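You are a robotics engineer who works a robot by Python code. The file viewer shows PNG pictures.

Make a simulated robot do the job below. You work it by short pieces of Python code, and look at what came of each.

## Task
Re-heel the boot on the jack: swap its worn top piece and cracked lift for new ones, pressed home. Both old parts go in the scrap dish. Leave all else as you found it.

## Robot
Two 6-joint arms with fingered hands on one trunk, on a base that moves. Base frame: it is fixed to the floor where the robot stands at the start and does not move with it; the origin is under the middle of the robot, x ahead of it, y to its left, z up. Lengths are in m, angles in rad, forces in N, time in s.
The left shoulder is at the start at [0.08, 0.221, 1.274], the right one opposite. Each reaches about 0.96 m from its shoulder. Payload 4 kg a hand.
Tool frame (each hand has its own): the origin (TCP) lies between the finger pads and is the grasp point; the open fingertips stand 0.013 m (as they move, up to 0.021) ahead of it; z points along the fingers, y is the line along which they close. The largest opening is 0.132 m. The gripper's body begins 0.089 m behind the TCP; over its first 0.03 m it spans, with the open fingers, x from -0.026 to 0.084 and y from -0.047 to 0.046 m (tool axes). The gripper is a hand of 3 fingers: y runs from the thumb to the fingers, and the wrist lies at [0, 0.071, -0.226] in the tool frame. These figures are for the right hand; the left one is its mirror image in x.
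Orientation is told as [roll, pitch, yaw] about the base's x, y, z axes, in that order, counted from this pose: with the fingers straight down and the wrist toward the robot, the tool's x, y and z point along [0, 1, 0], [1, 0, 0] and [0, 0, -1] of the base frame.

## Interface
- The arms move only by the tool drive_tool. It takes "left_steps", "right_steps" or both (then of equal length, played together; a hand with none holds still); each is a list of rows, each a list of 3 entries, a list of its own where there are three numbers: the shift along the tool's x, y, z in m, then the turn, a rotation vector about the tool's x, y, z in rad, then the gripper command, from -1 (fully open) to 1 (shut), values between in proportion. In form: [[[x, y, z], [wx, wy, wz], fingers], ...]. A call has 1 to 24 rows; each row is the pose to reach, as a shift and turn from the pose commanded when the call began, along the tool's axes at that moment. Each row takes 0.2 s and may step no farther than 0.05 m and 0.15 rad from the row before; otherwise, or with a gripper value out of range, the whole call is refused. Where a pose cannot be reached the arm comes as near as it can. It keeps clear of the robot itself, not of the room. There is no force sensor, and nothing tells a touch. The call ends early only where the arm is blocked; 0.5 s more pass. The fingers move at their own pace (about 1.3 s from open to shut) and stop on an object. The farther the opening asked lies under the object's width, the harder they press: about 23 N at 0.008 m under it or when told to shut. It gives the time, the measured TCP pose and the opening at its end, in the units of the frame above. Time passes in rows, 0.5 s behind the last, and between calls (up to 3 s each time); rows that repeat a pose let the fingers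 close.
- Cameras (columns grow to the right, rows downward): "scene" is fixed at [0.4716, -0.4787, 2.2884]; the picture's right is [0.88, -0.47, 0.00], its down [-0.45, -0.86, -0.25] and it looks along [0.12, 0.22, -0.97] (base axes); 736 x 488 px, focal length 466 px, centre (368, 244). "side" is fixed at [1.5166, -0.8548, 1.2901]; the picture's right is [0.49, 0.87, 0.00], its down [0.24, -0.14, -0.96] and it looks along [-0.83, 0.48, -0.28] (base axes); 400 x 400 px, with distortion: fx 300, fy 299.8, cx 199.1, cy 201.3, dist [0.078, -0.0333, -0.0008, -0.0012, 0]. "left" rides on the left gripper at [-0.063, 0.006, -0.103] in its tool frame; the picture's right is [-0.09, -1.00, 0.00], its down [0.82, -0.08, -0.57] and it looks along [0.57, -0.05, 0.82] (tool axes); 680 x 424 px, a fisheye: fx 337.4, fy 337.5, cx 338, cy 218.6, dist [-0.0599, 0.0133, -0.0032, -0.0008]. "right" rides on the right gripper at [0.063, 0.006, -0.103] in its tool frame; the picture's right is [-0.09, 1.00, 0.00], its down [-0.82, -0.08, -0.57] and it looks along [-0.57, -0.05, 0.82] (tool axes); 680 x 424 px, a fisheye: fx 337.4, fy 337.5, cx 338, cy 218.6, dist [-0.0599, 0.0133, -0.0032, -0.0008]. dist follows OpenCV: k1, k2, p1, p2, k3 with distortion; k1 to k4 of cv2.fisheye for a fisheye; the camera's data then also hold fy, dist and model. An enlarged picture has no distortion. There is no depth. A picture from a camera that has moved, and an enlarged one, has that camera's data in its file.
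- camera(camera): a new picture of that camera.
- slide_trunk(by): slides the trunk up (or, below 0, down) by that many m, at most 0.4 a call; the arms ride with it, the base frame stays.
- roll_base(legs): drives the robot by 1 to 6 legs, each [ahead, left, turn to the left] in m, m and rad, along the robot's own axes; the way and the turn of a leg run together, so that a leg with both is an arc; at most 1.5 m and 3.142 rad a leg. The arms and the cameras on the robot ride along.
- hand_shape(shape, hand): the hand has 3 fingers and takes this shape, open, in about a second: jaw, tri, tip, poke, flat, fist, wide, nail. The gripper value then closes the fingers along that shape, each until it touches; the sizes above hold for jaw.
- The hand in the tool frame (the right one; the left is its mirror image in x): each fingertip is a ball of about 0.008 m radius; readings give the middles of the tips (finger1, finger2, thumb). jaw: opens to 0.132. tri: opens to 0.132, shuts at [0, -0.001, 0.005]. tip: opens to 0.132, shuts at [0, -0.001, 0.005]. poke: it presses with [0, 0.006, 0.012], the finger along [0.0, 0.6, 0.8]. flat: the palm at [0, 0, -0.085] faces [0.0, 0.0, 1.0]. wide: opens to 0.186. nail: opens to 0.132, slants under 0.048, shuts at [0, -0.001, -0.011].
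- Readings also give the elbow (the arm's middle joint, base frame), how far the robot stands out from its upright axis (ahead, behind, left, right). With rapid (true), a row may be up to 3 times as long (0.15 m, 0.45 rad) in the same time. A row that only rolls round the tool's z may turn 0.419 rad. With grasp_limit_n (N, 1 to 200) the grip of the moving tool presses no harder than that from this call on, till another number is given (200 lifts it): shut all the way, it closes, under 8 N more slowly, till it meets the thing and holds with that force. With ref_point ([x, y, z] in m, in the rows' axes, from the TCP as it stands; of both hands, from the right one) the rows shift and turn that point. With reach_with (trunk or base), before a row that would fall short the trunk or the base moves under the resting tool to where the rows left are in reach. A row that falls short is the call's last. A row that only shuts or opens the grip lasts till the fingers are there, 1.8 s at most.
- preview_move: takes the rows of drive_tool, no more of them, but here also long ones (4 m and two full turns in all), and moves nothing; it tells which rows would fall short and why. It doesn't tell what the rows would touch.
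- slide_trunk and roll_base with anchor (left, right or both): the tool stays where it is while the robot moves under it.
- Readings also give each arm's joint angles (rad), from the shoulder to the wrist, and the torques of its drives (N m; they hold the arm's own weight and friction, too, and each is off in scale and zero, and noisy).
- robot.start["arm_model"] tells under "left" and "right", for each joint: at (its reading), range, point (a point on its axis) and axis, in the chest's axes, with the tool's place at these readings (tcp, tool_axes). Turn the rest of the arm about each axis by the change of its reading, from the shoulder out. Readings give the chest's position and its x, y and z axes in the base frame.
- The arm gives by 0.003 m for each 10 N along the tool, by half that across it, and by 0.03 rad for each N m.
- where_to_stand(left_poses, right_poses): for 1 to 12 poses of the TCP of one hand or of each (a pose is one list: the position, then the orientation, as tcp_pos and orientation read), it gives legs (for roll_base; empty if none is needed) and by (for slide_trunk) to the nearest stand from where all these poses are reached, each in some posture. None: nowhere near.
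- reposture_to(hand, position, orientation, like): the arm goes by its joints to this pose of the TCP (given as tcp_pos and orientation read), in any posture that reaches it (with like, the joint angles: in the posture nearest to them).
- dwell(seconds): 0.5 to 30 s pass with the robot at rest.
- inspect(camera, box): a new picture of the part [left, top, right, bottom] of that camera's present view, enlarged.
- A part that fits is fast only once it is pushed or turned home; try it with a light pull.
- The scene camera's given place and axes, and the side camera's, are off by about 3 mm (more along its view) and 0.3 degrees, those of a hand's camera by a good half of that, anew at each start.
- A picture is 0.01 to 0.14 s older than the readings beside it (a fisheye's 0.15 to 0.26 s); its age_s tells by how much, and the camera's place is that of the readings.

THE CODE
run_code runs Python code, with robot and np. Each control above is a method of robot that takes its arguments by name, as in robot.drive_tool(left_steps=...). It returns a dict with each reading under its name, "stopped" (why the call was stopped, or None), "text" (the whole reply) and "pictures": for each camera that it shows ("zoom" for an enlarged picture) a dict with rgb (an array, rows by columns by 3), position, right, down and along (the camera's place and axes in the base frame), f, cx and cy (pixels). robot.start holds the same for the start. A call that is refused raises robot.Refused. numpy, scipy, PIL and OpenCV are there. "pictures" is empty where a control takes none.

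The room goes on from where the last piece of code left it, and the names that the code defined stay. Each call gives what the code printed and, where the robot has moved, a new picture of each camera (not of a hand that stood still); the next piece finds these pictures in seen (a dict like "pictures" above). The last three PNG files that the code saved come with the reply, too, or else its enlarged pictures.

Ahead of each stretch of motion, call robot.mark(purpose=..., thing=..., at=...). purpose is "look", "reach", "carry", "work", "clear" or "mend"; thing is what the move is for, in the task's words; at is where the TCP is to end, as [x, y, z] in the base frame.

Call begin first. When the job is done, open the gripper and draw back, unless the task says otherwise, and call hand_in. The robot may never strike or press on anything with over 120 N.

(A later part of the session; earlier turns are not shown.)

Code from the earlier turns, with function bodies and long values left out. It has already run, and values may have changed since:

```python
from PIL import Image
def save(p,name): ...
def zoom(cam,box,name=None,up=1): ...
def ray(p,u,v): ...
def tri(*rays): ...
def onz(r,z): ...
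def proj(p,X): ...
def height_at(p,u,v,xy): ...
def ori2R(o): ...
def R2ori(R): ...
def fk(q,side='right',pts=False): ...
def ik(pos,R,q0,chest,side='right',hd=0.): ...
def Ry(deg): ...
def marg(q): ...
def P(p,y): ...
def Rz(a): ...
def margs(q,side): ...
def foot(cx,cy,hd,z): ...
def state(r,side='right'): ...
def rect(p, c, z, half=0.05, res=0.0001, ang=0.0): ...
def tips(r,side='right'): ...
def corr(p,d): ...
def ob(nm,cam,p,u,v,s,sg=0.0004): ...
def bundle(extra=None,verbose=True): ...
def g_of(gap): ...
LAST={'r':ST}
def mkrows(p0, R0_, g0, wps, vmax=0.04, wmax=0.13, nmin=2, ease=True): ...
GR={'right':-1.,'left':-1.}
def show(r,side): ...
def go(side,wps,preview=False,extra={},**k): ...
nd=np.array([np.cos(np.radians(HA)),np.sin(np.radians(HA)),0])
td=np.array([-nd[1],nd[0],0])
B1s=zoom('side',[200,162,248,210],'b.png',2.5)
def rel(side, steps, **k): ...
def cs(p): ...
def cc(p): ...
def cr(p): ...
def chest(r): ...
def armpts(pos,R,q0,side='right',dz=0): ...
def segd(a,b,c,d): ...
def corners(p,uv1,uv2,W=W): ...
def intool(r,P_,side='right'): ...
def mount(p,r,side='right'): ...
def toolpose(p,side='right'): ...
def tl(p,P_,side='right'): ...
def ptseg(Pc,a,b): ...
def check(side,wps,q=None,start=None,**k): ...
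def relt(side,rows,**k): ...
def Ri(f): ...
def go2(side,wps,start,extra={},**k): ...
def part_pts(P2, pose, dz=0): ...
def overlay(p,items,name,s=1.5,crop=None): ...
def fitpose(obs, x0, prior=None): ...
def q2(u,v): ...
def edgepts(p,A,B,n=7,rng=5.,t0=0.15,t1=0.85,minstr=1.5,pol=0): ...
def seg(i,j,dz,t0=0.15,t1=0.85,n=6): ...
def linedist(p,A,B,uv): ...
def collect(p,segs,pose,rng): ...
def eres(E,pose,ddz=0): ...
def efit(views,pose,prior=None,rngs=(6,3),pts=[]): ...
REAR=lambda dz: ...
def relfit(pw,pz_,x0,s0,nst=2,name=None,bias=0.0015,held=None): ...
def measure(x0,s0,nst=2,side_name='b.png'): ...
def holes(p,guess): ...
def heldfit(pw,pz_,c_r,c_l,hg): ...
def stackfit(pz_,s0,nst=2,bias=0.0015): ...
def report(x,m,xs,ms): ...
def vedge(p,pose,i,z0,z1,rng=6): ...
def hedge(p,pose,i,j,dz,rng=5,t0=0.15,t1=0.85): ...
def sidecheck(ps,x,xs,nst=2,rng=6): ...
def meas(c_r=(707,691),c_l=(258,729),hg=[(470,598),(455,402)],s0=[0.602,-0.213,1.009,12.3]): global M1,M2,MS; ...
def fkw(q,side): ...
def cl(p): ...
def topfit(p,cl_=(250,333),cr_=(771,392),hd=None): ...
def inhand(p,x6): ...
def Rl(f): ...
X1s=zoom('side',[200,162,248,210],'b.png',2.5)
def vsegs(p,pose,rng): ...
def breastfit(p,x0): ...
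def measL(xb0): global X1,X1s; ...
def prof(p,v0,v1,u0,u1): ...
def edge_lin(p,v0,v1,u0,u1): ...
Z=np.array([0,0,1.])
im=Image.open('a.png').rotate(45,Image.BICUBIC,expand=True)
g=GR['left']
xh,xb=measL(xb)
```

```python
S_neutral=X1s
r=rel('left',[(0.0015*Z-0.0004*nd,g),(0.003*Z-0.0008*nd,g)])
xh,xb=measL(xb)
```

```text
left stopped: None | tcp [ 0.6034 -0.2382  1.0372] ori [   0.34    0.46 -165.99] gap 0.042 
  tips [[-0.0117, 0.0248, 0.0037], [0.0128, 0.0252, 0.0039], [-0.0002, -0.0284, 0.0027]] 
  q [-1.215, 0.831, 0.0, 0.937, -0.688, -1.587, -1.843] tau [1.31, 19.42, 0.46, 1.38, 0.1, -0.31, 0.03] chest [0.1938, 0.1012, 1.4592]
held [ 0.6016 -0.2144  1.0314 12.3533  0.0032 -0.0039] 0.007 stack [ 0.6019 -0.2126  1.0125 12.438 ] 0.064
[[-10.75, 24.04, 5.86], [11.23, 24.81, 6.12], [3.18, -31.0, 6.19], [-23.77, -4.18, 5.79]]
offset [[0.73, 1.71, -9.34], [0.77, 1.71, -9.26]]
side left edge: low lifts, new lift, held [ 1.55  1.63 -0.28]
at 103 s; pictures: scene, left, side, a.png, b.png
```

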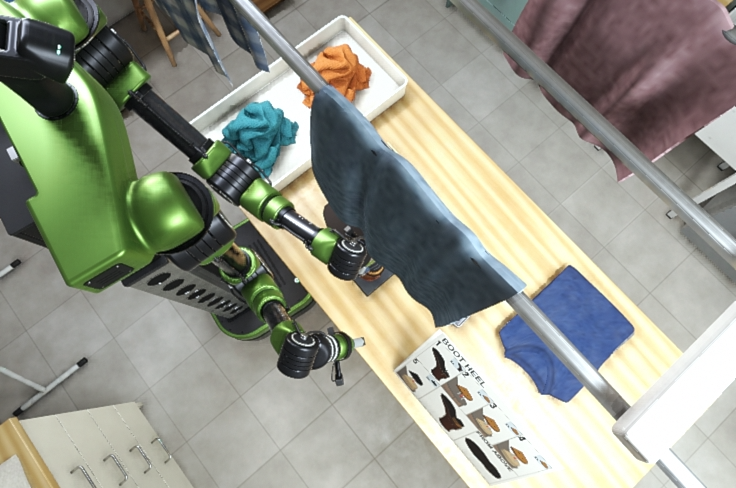

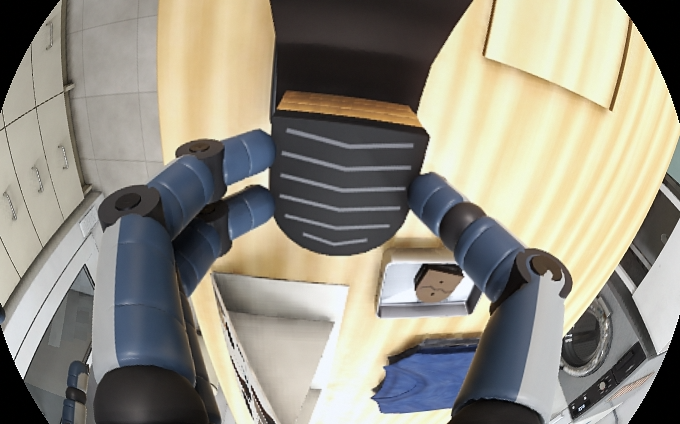

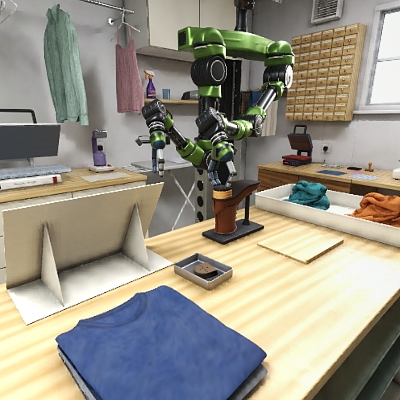

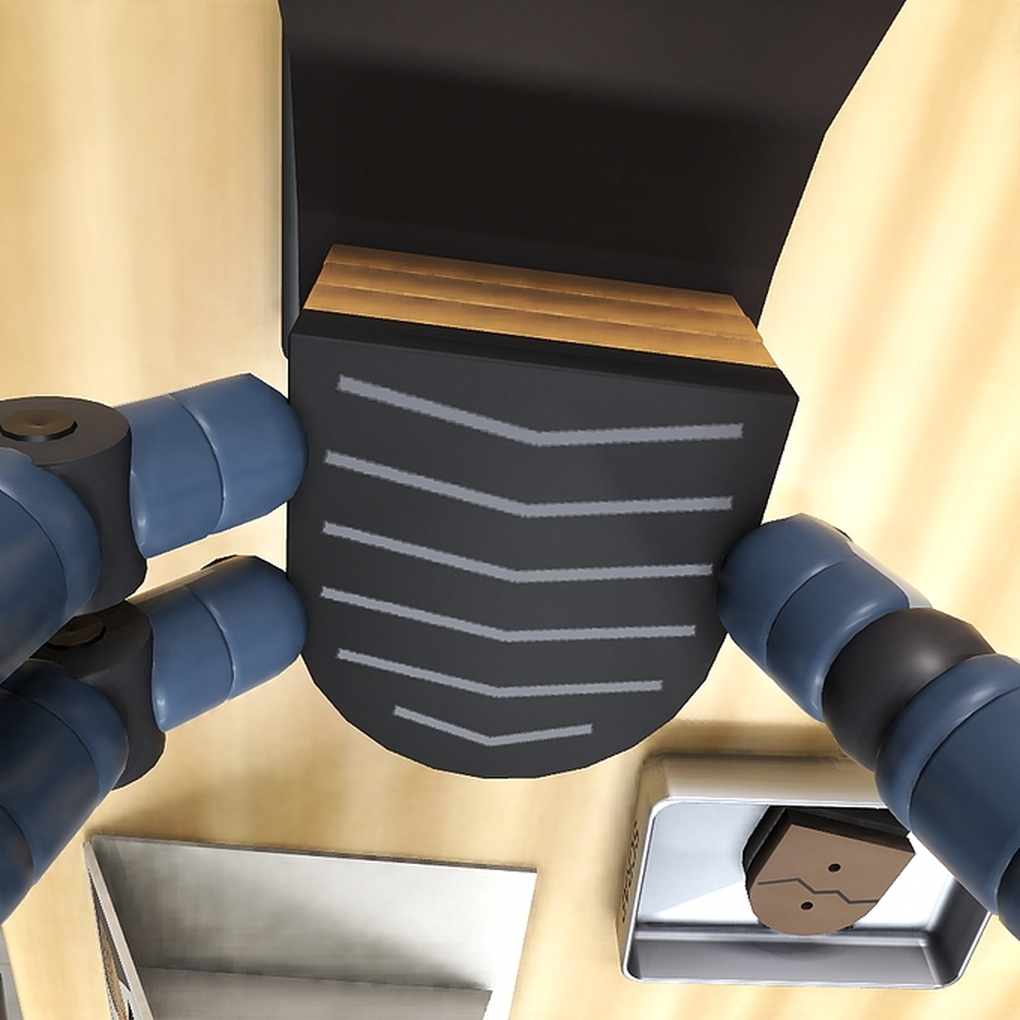

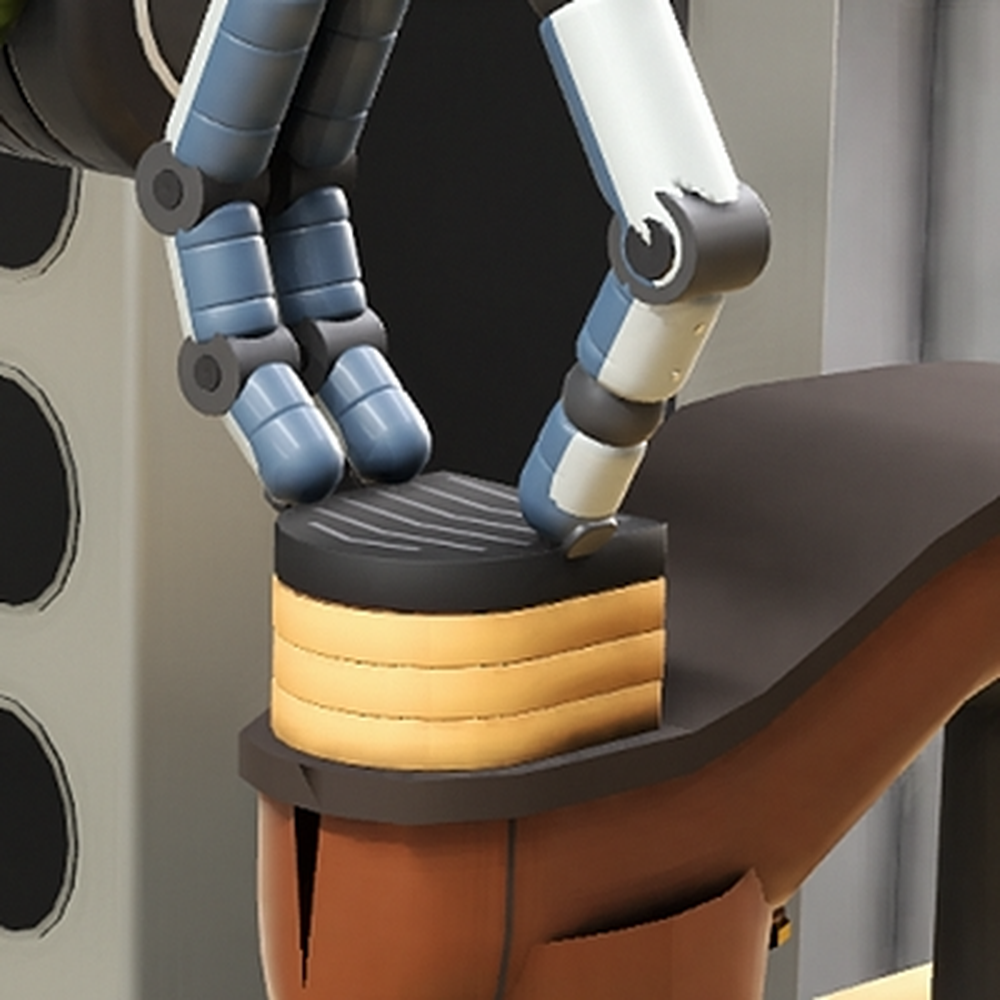

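```python
robot.mark(purpose='work',thing='new top piece',at=[0.608,-0.2415,1.037])
sh=0.0033*nd-0.0055*td
gc=g_of(0.004)
steps=[(0.005*Z,g),(0.009*Z+0.3*sh,g_of(0.030)),(0.010*Z+0.7*sh,g_of(0.016)),(0.009*Z+sh,gc),(0.006*Z+sh,gc),(0.002*Z+sh,gc),(-0.002*Z+sh,gc),(-0.006*Z+sh,gc),(-0.010*Z+sh,gc)]
r=rel('left',steps)
P2=zoom('side',[200,162,248,210],'b.png',2.5)
```

```text
left stopped: None | tcp [ 0.605  -0.2379  1.0372] ori [   0.06   -0.06 -165.81] gap 0.0423 
  tips [[-0.0121, 0.0276, 0.0047], [0.0118, 0.0269, 0.0041], [-0.0002, -0.0278, 0.0017]] 
  q [-1.208, 0.864, 0.0, 0.869, -0.677, -1.567, -1.834] tau [0.44, 10.92, 0.48, -3.95, 1.82, 3.21, 1.94] chest [0.1909, 0.1063, 1.4594]
at 106 s; pictures: scene, side, b.png
```

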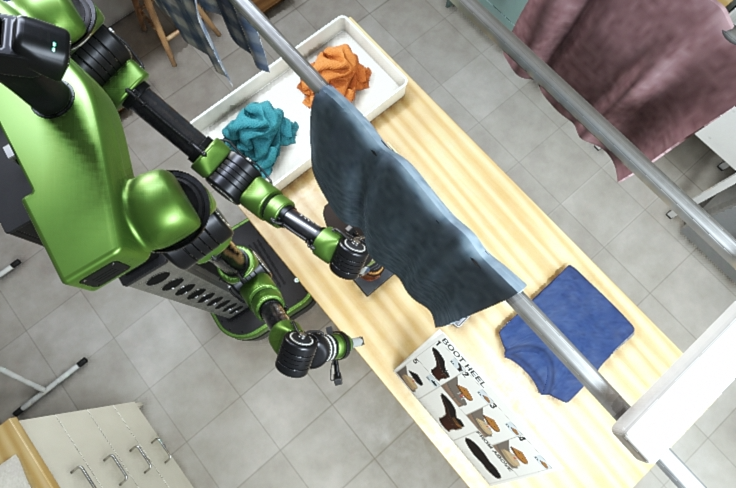

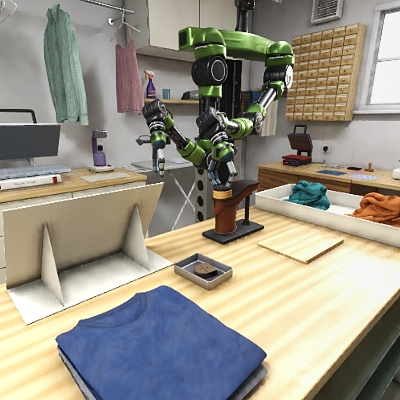

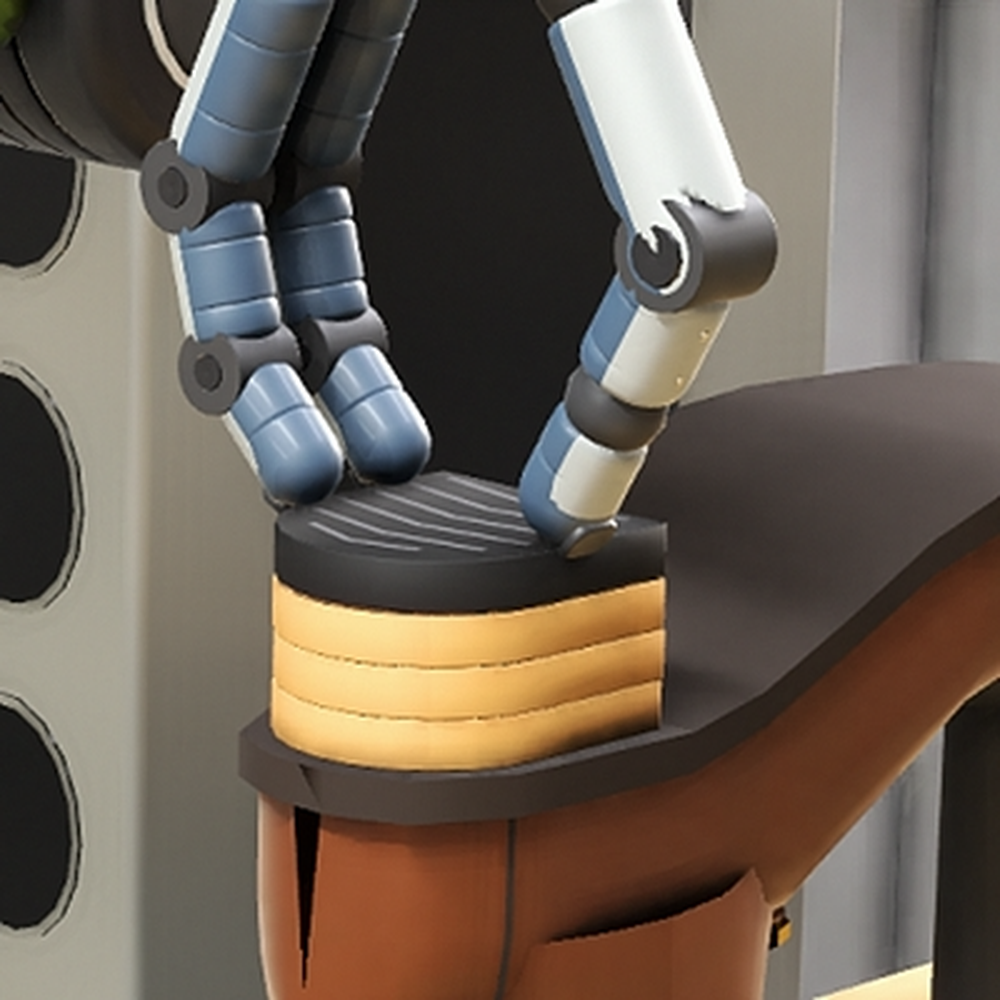

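```python
print(r['text'][:1500])
X1=zoom('left',[200,60,480,300],'a.png',1.5)
p=zoom('side',[211,178,235,198],'b.png',2.5)
```

```text
clock: 106.0
left_tcp_pos: [0.605, -0.2379, 1.0372]
left_orientation: [0.001, -0.001, -2.894]
left_finger_gap: 0.0423
left_shape: jaw
left_fingertips: [[-0.0121, 0.0276, 0.0047], [0.0118, 0.0269, 0.0041], [-0.0002, -0.0278, 0.0017]]
left_joint angles: [-1.208, 0.864, 0.0, 0.869, -0.677, -1.567, -1.834]
left_joint torques: [0.44, 10.92, 0.48, -3.95, 1.82, 3.21, 1.94]
left_elbow: [0.3906, 0.0519, 1.2462]
right_tcp_pos: [0.4161, -0.4069, 1.0689]
right_orientation: [-0.005, 0.008, 2.898]
right_finger_gap: 0.078
right_shape: jaw
right_fingertips: [[0.0121, 0.0476, 0.0064], [-0.0119, 0.0464, 0.0061], [0.0003, -0.0479, 0.0033]]
right_joint angles: [1.471, -0.056, 0.0, 2.402, -2.463, 1.918, -0.754]
right_joint torques: [-0.48, 7.25, -0.06, 3.83, 0.17, -0.3, -0.14]
right_elbow: [0.2976, -0.1277, 1.0806]
left joints allow a turn about the tool's z of: [1.047, -0.524]
trunk travel left (down, up): [-0.711, 0.129]
robot x, y, heading: [0.1923, 0.1034, 0.094]
stands out: [0.45, 0.29, 0.322, 0.613]
chest position: [0.1909, 0.1063, 1.4594]
chest axes: [[0.9959, 0.0906, 0.0016], [-0.0906, 0.9959, -0.0019], [-0.0018, 0.0017, 1.0]]
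at 106 s; pictures: a.png, b.png
```

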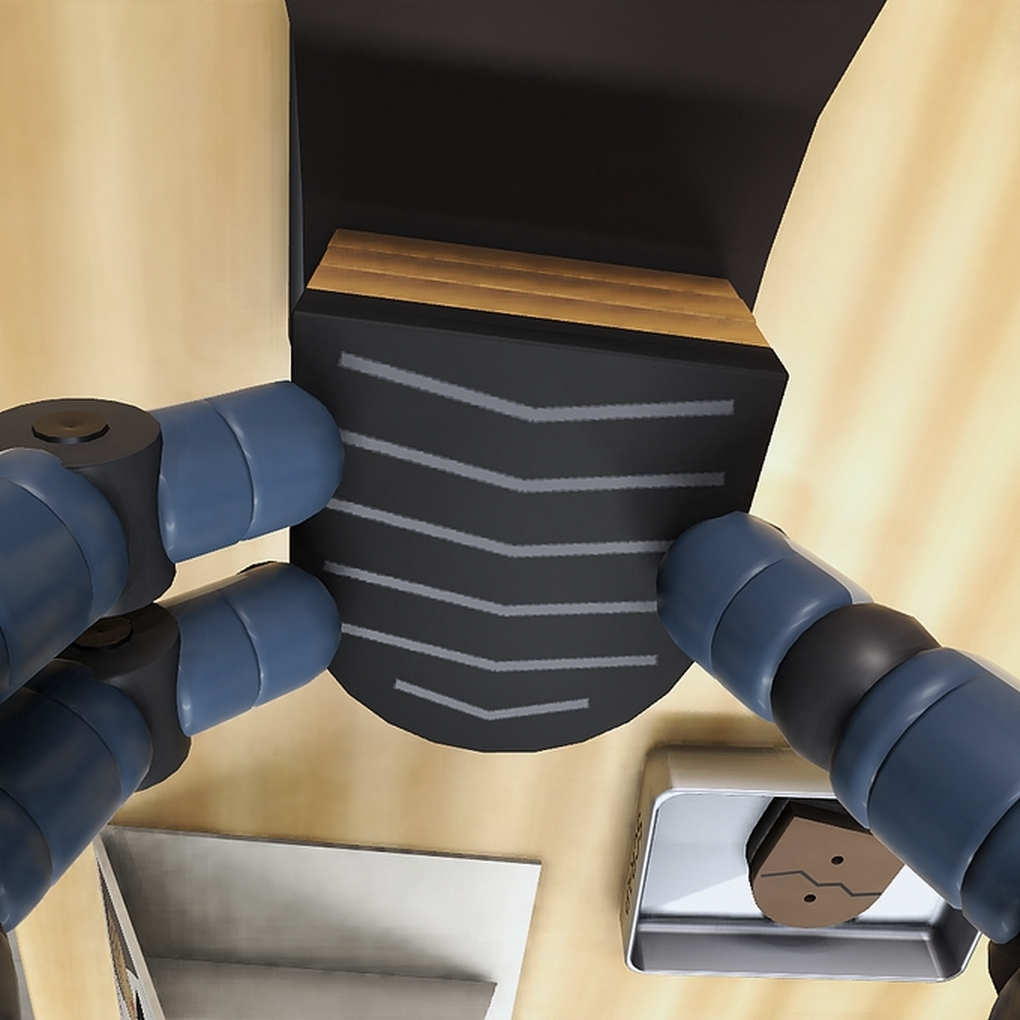

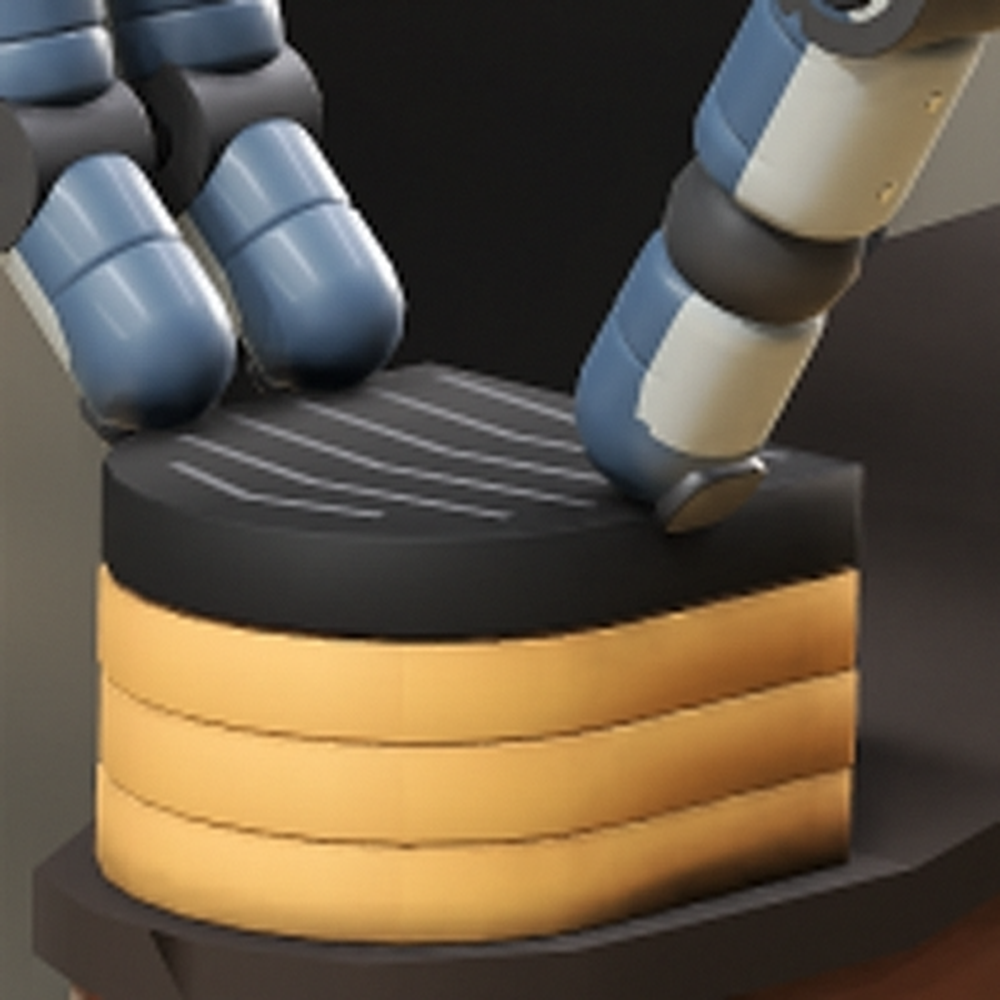

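```python
robot.mark(purpose='work',thing='new top piece',at=[0.604,-0.237,1.038])
r=rel('left',[(0.005*Z-0.4*sh,gc),(0.010*Z-0.8*sh,gc),(0.014*Z-sh,gc),(0.0162*Z-sh,gc)])
P3=zoom('side',[200,162,248,210],'a.png',2.5)
p=zoom('side',[211,178,235,198],'b.png',2.5)
```

```text
left stopped: None | tcp [ 0.6041 -0.2382  1.0377] ori [   0.17    0.   -165.81] gap 0.0417 
  tips [[-0.0119, 0.0269, 0.0039], [0.0122, 0.0268, 0.0031], [0.0001, -0.0279, 0.0033]] 
  q [-1.213, 0.831, 0.0, 0.944, -0.682, -1.595, -1.852] tau [-0.35, 22.34, 0.41, 3.77, -0.34, -1.16, -0.2] chest [0.1974, 0.0984, 1.4582]
at 107 s; pictures: scene, right, side, a.png, b.png
```

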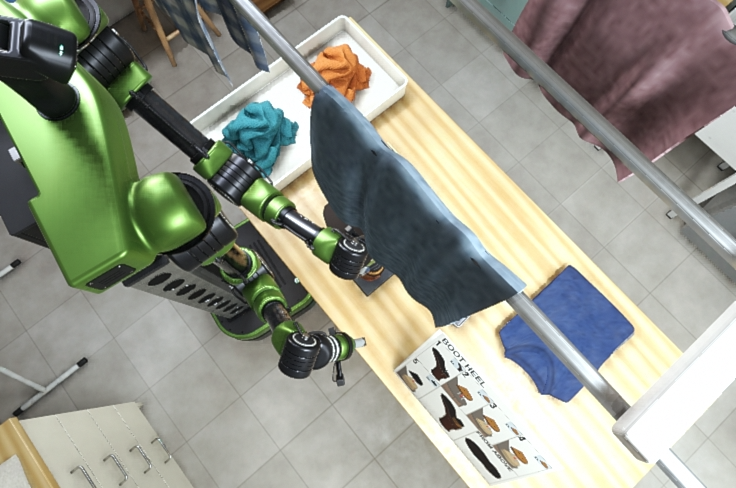

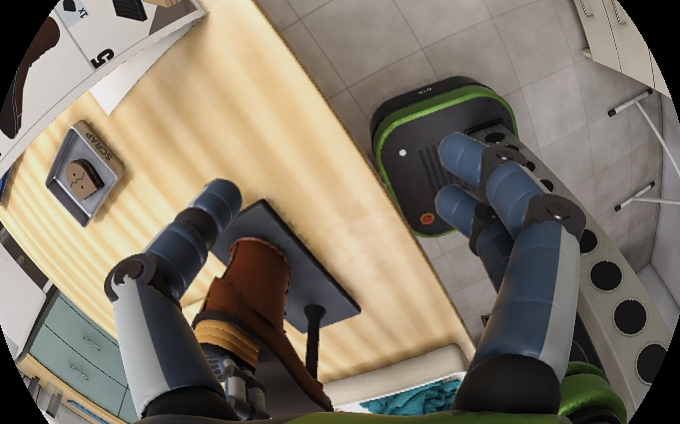

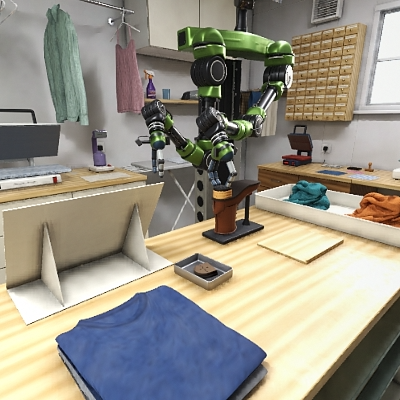

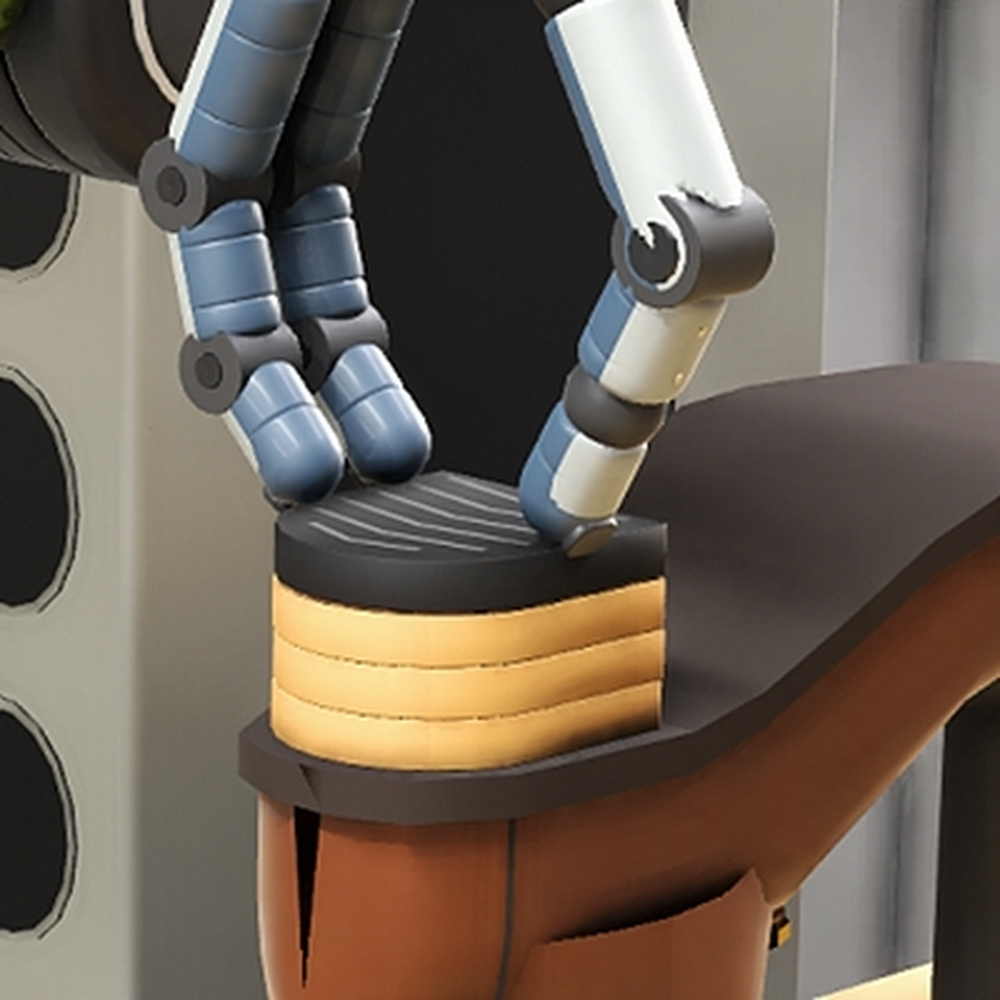

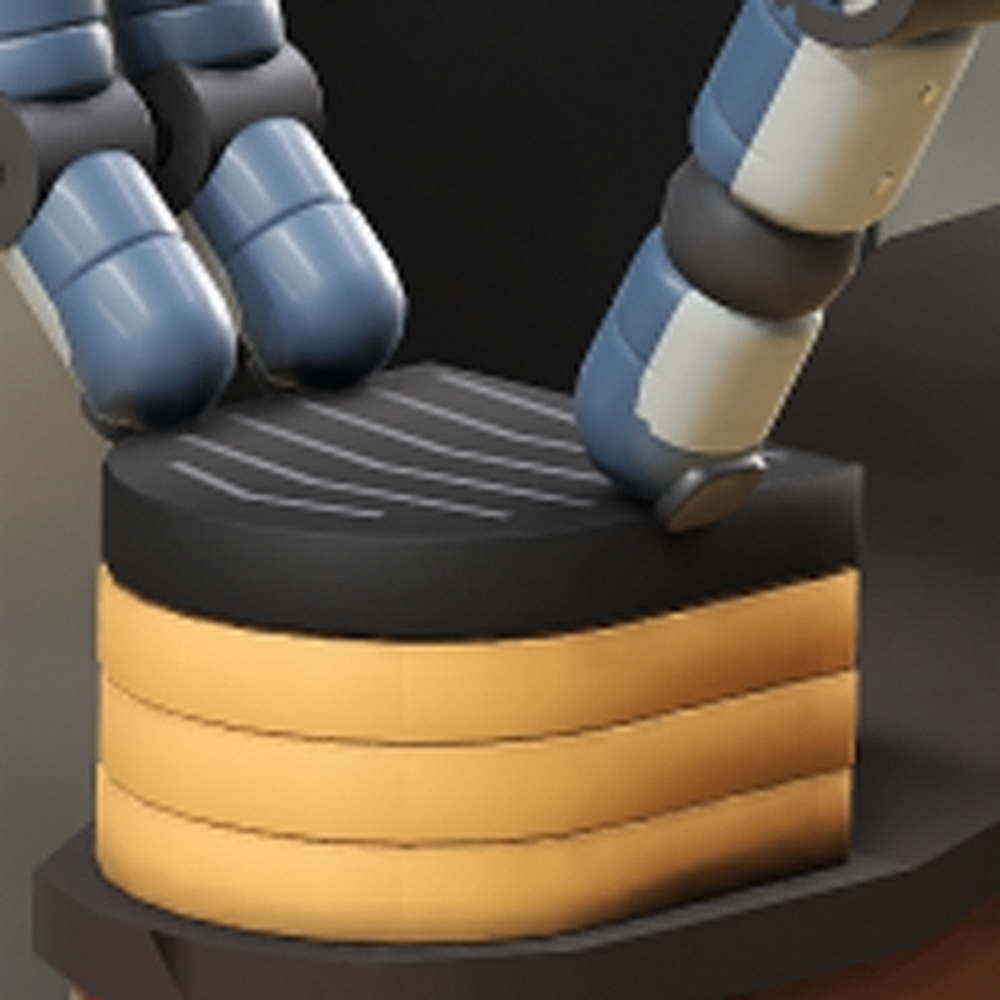

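```python
am=robot.start['arm_model']['left']
print(am if not isinstance(am,dict) else {k:(v if k!='joints' else v) for k,v in am.items()})
```

```text
{'at': [0.71576, 0.64909, 0.0, 1.3549, -0.52988, -2.01271, -0.8203], 'range': [[-1.8675, 1.8675], [-1.15192, 2.16421], [0.0, 0.0], [0.03491, 2.56563], [-2.86234, 2.86234], [-2.00713, 2.00713], [-3.00197, 3.00197]], 'point': [[0.076, 0.2196, 0.1042], [0.0763, 0.2197, 0.0006], [0.1279, 0.2644, -0.0889], [0.271, 0.3885, -0.2745], [0.3579, 0.4641, -0.2627], [0.5169, 0.6025, -0.1645], [0.4929, 0.6239, -0.2266]], 'axis': [[-0.0029, -0.0009, 1.0], [0.6562, -0.7546, 0.0012], [0.0, 0.0, 0.0], [0.6562, -0.7546, 0.0012], [-0.6837, -0.5952, -0.4223], [0.7276, -0.5115, -0.4571], [0.3431, -0.3057, 0.8882]], 'slides': [False, False, False, False, False, False, False], 'tcp': [0.5272, 0.685, -0.3858], 'tool_axes': [[-0.0618, 0.9362, 0.3461], [0.9385, -0.0635, 0.3394], [0.3397, 0.3458, -0.8747]]}
at 107 s; pictures: none, as the robot has not moved
```

```python
from scipy.spatial.transform import Rotation as Rot
def jacL(q):
    P=[np.array(p,float) for p in am['point']]; A=[np.array(a,float) for a in am['axis']]; t=np.array(am['tcp'],float)
    for i in range(7):
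        if np.linalg.norm(A[i])<0.5: continue
        Rm=Rot.from_rotvec(A[i]/np.linalg.norm(A[i])*(q[i]-am['at'][i])).as_matrix()
        for j in range(i+1,7):
            P[j]=P[i]+Rm@(P[j]-P[i]); A[j]=Rm@A[j]
        t=P[i]+Rm@(t-P[i])
    t=t+np.array([0,0,-0.012])
    return np.array([np.cross(A[i],t-P[i]) for i in range(7)])
t0=np.array([0.12,23.55,0.42,3.85,-0.2,0.02,0.14])
def force(q,tau):
    J=jacL(q); k=[0,1,3,4,5,6]
    return np.linalg.lstsq(J[k],(np.array(tau)-t0)[k],rcond=None)[0].round(1)
q=LAST['r']['left_joint angles']
for n,tau in [('touch',[0.23, 22.89, 0.49, 3.05, -0.08, 0.13, 0.21]),('grip press',[0.27, 13.48, 0.39, -2.17, 0.94, 0.07, 0.29]),('ease',[0.1, 20.98, 0.44, 3.02, -0.17, -0.24, 0.05]),('slid',[1.31, 19.42, 0.46, 1.38, 0.1, -0.31, 0.03]),('top press',[0.44, 10.92, 0.48, -3.95, 1.82, 3.21, 1.94]),('now',LAST['r']['left_joint torques'])]:
    print(n,force(q,tau))
```

```text
touch [ 0.5 -0.7 -1.8]
grip press [  1.1  -1.7 -16.8]
ease [-0.5  1.1 -2.8]
slid [ 1.2  1.3 -5.9]
top press [  8.2 -15.5 -30.7]
now [-3.   4.6  1.9]
at 107 s; pictures: none, as the robot has not moved
```

```python
r=rel('left',[(0.002*Z+0.15*sh,gc)])
print(force(r['left_joint angles'],r['left_joint torques']))
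P3=zoom('side',[200,162,248,210],'a.png',2.5)
p=zoom('side',[211,178,235,198],'b.png',2.5)
```

```text
left stopped: None | tcp [ 0.604  -0.2382  1.0379] ori [   0.06    0.   -165.81] gap 0.0412 
  tips [[-0.0121, 0.0261, 0.0044], [0.0124, 0.0258, 0.0044], [0.0001, -0.0279, 0.0033]] 
  q [-1.213, 0.833, 0.0, 0.941, -0.682, -1.595, -1.85] tau [0.01, 26.35, 0.47, 5.14, -0.44, -0.76, -0.01] chest [0.1975, 0.0985, 1.4583]
[-1.8  3.   6.2]
at 108 s; pictures: scene, side, a.png, b.png
```

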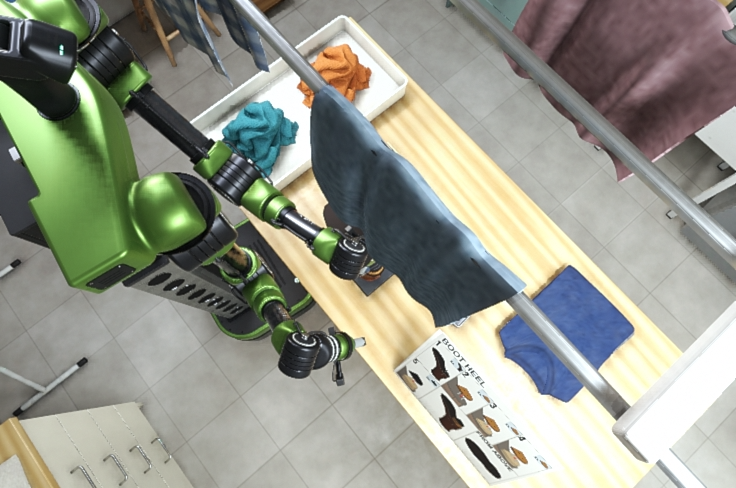

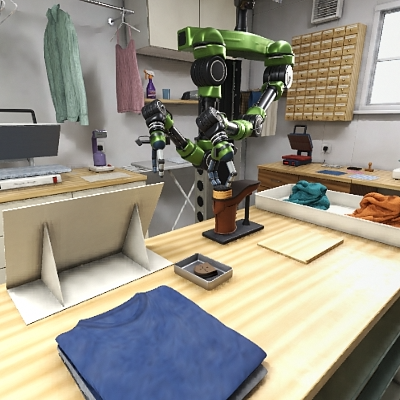

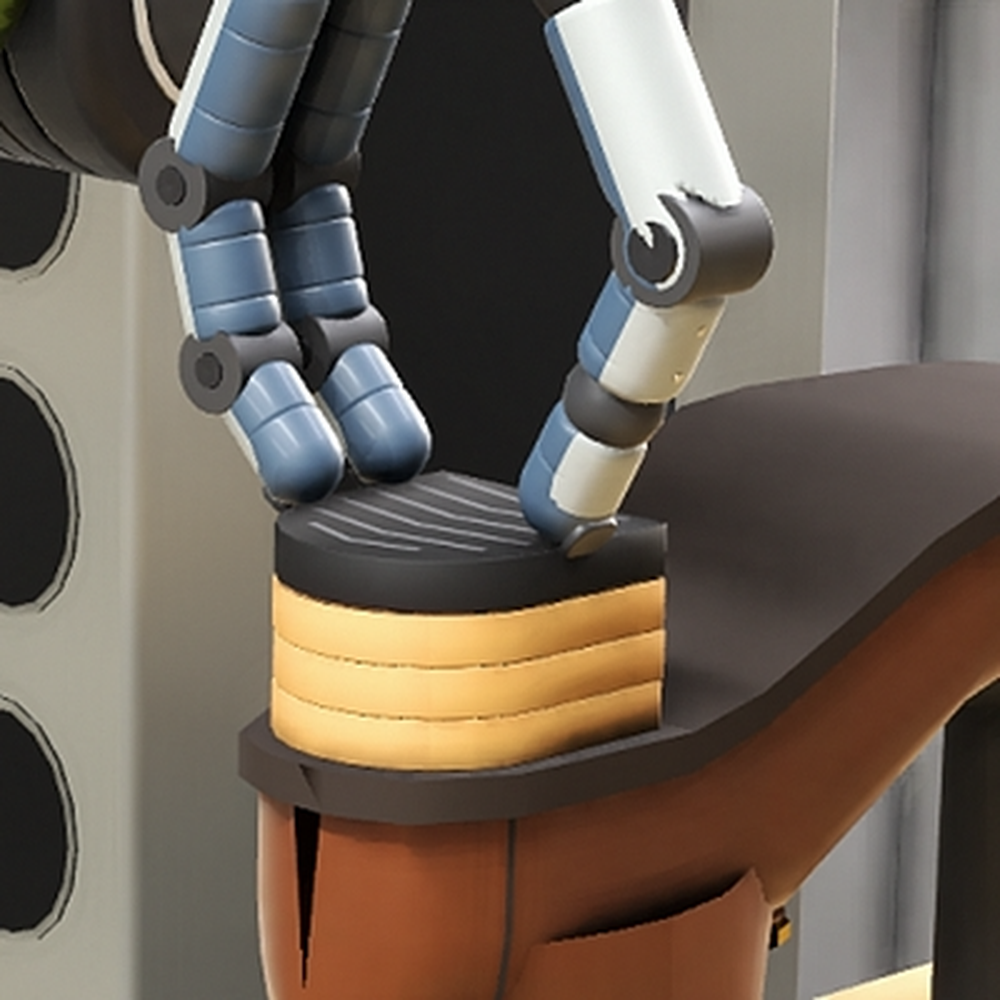

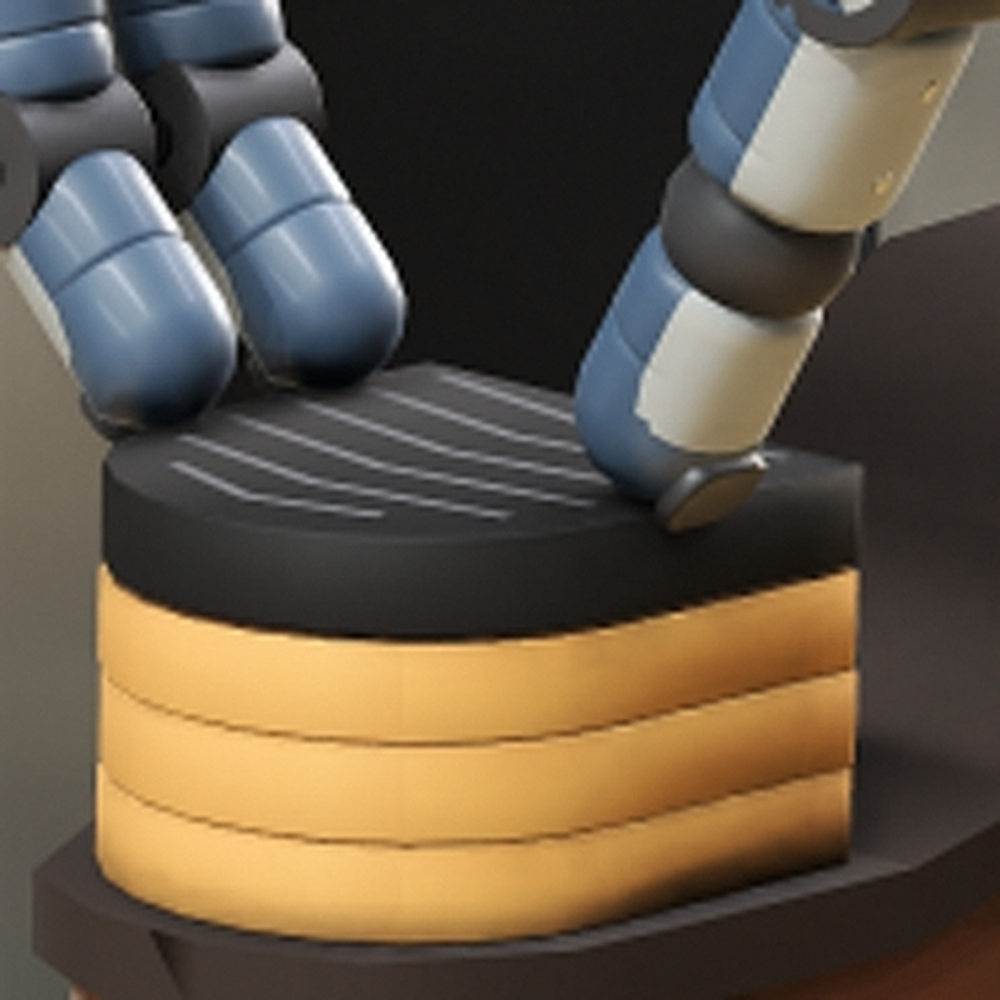

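```python
go_=g_of(0.078)
p0,R0=state(LAST['r'],'left')
W=[np.array([0,0,0]),np.array([0,0,0.008]),np.array([0,0.002,0.026]),np.array([-0.006,0.012,0.050]),np.array([-0.018,0.032,0.074]),np.array([-0.034,0.060,0.092]),np.array([-0.050,0.088,0.102]),np.array([-0.061,0.107,0.106]),np.array([-0.065,0.114,0.107])]
rows=[[(R0.T@w).tolist(),[0,0,0],go_] for w in W]
pv=robot.preview_move(left_steps=rows); print(pv['text'][:400])
```

```text
left hand would fall short: row 9 (row 9: joint 5 at its end (1 is at the shoulder); short by 0.005 m and 0.0 rad; the last pose is in reach with the trunk moved by 0.05 m; with reach_with the robot looks for a place from which the rows are in reach)
left fingertips at the last pose, as now bent (base frame): [[0.51, -0.117, 1.143], [0.516, -0.141, 1.143], [0.565, -0.115, 1.145]]
at 108 s; pictures: scene, side
```

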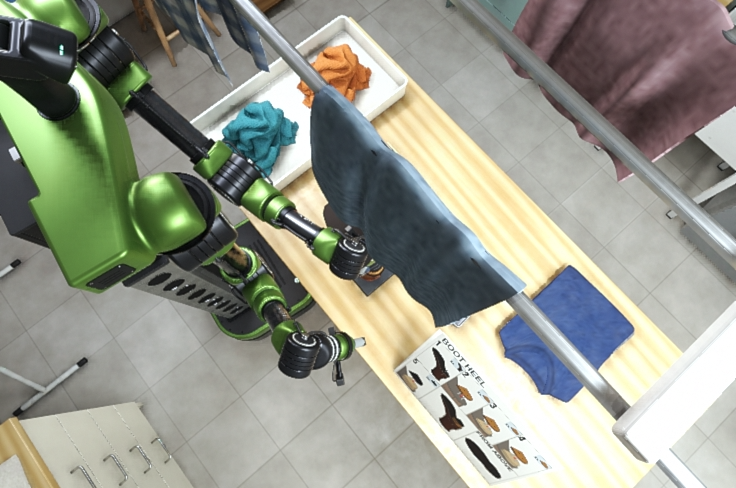

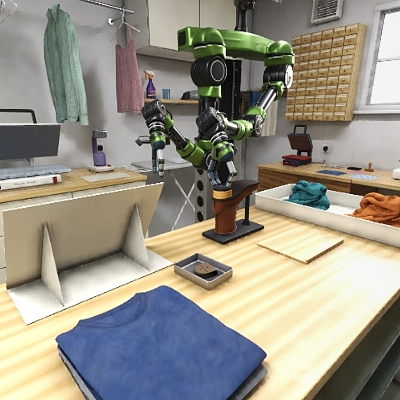

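```python
W=[np.array(w,float) for w in [[0,0,0],[0,0,0.008],[0,0,0.026],[-0.002,0.003,0.052],[-0.007,0.010,0.080],[-0.014,0.020,0.104],[-0.020,0.028,0.118],[-0.022,0.031,0.123]]]
rows=[[(R0.T@w).tolist(),[0,0,0],go_] for w in W]
pv=robot.preview_move(left_steps=rows); print(pv['text'][:400])
if 'fall short' not in pv['text'].split('\n')[0] or 'no row' in pv['text'].lower():
    robot.mark(purpose='clear',thing='new top piece',at=(p0+W[-1]).round(3).tolist())
    r=rel('left',[(w,go_) for w in W])
    zoom('side',[200,162,248,210],'a.png',2.5); zoom('side',[160,160,360,310],'b.png',2.5); zoom('left',[140,40,540,424],'c.png',1.5)
```

```text
every row is in reach
left fingertips at the last pose, as now bent (base frame): [[0.553, -0.2, 1.159], [0.559, -0.223, 1.159], [0.609, -0.198, 1.161]]
left stopped: None | tcp [ 0.6205 -0.2716  1.1621] ori [   0.     -0.06 -165.53] gap 0.0792 
  tips [[-0.0115, 0.0471, 0.0049], [0.0123, 0.0467, 0.0059], [0.0003, -0.0486, 0.0042]] 
  q [-1.213, 1.077, 0.0, 0.827, -0.689, -1.702, -1.93] tau [0.41, 26.17, 0.36, 3.33, -0.11, 0.13, 0.19] chest [0.1954, 0.1003, 1.4582]
at 110 s; pictures: scene, left, side, a.png, b.png, c.png
```

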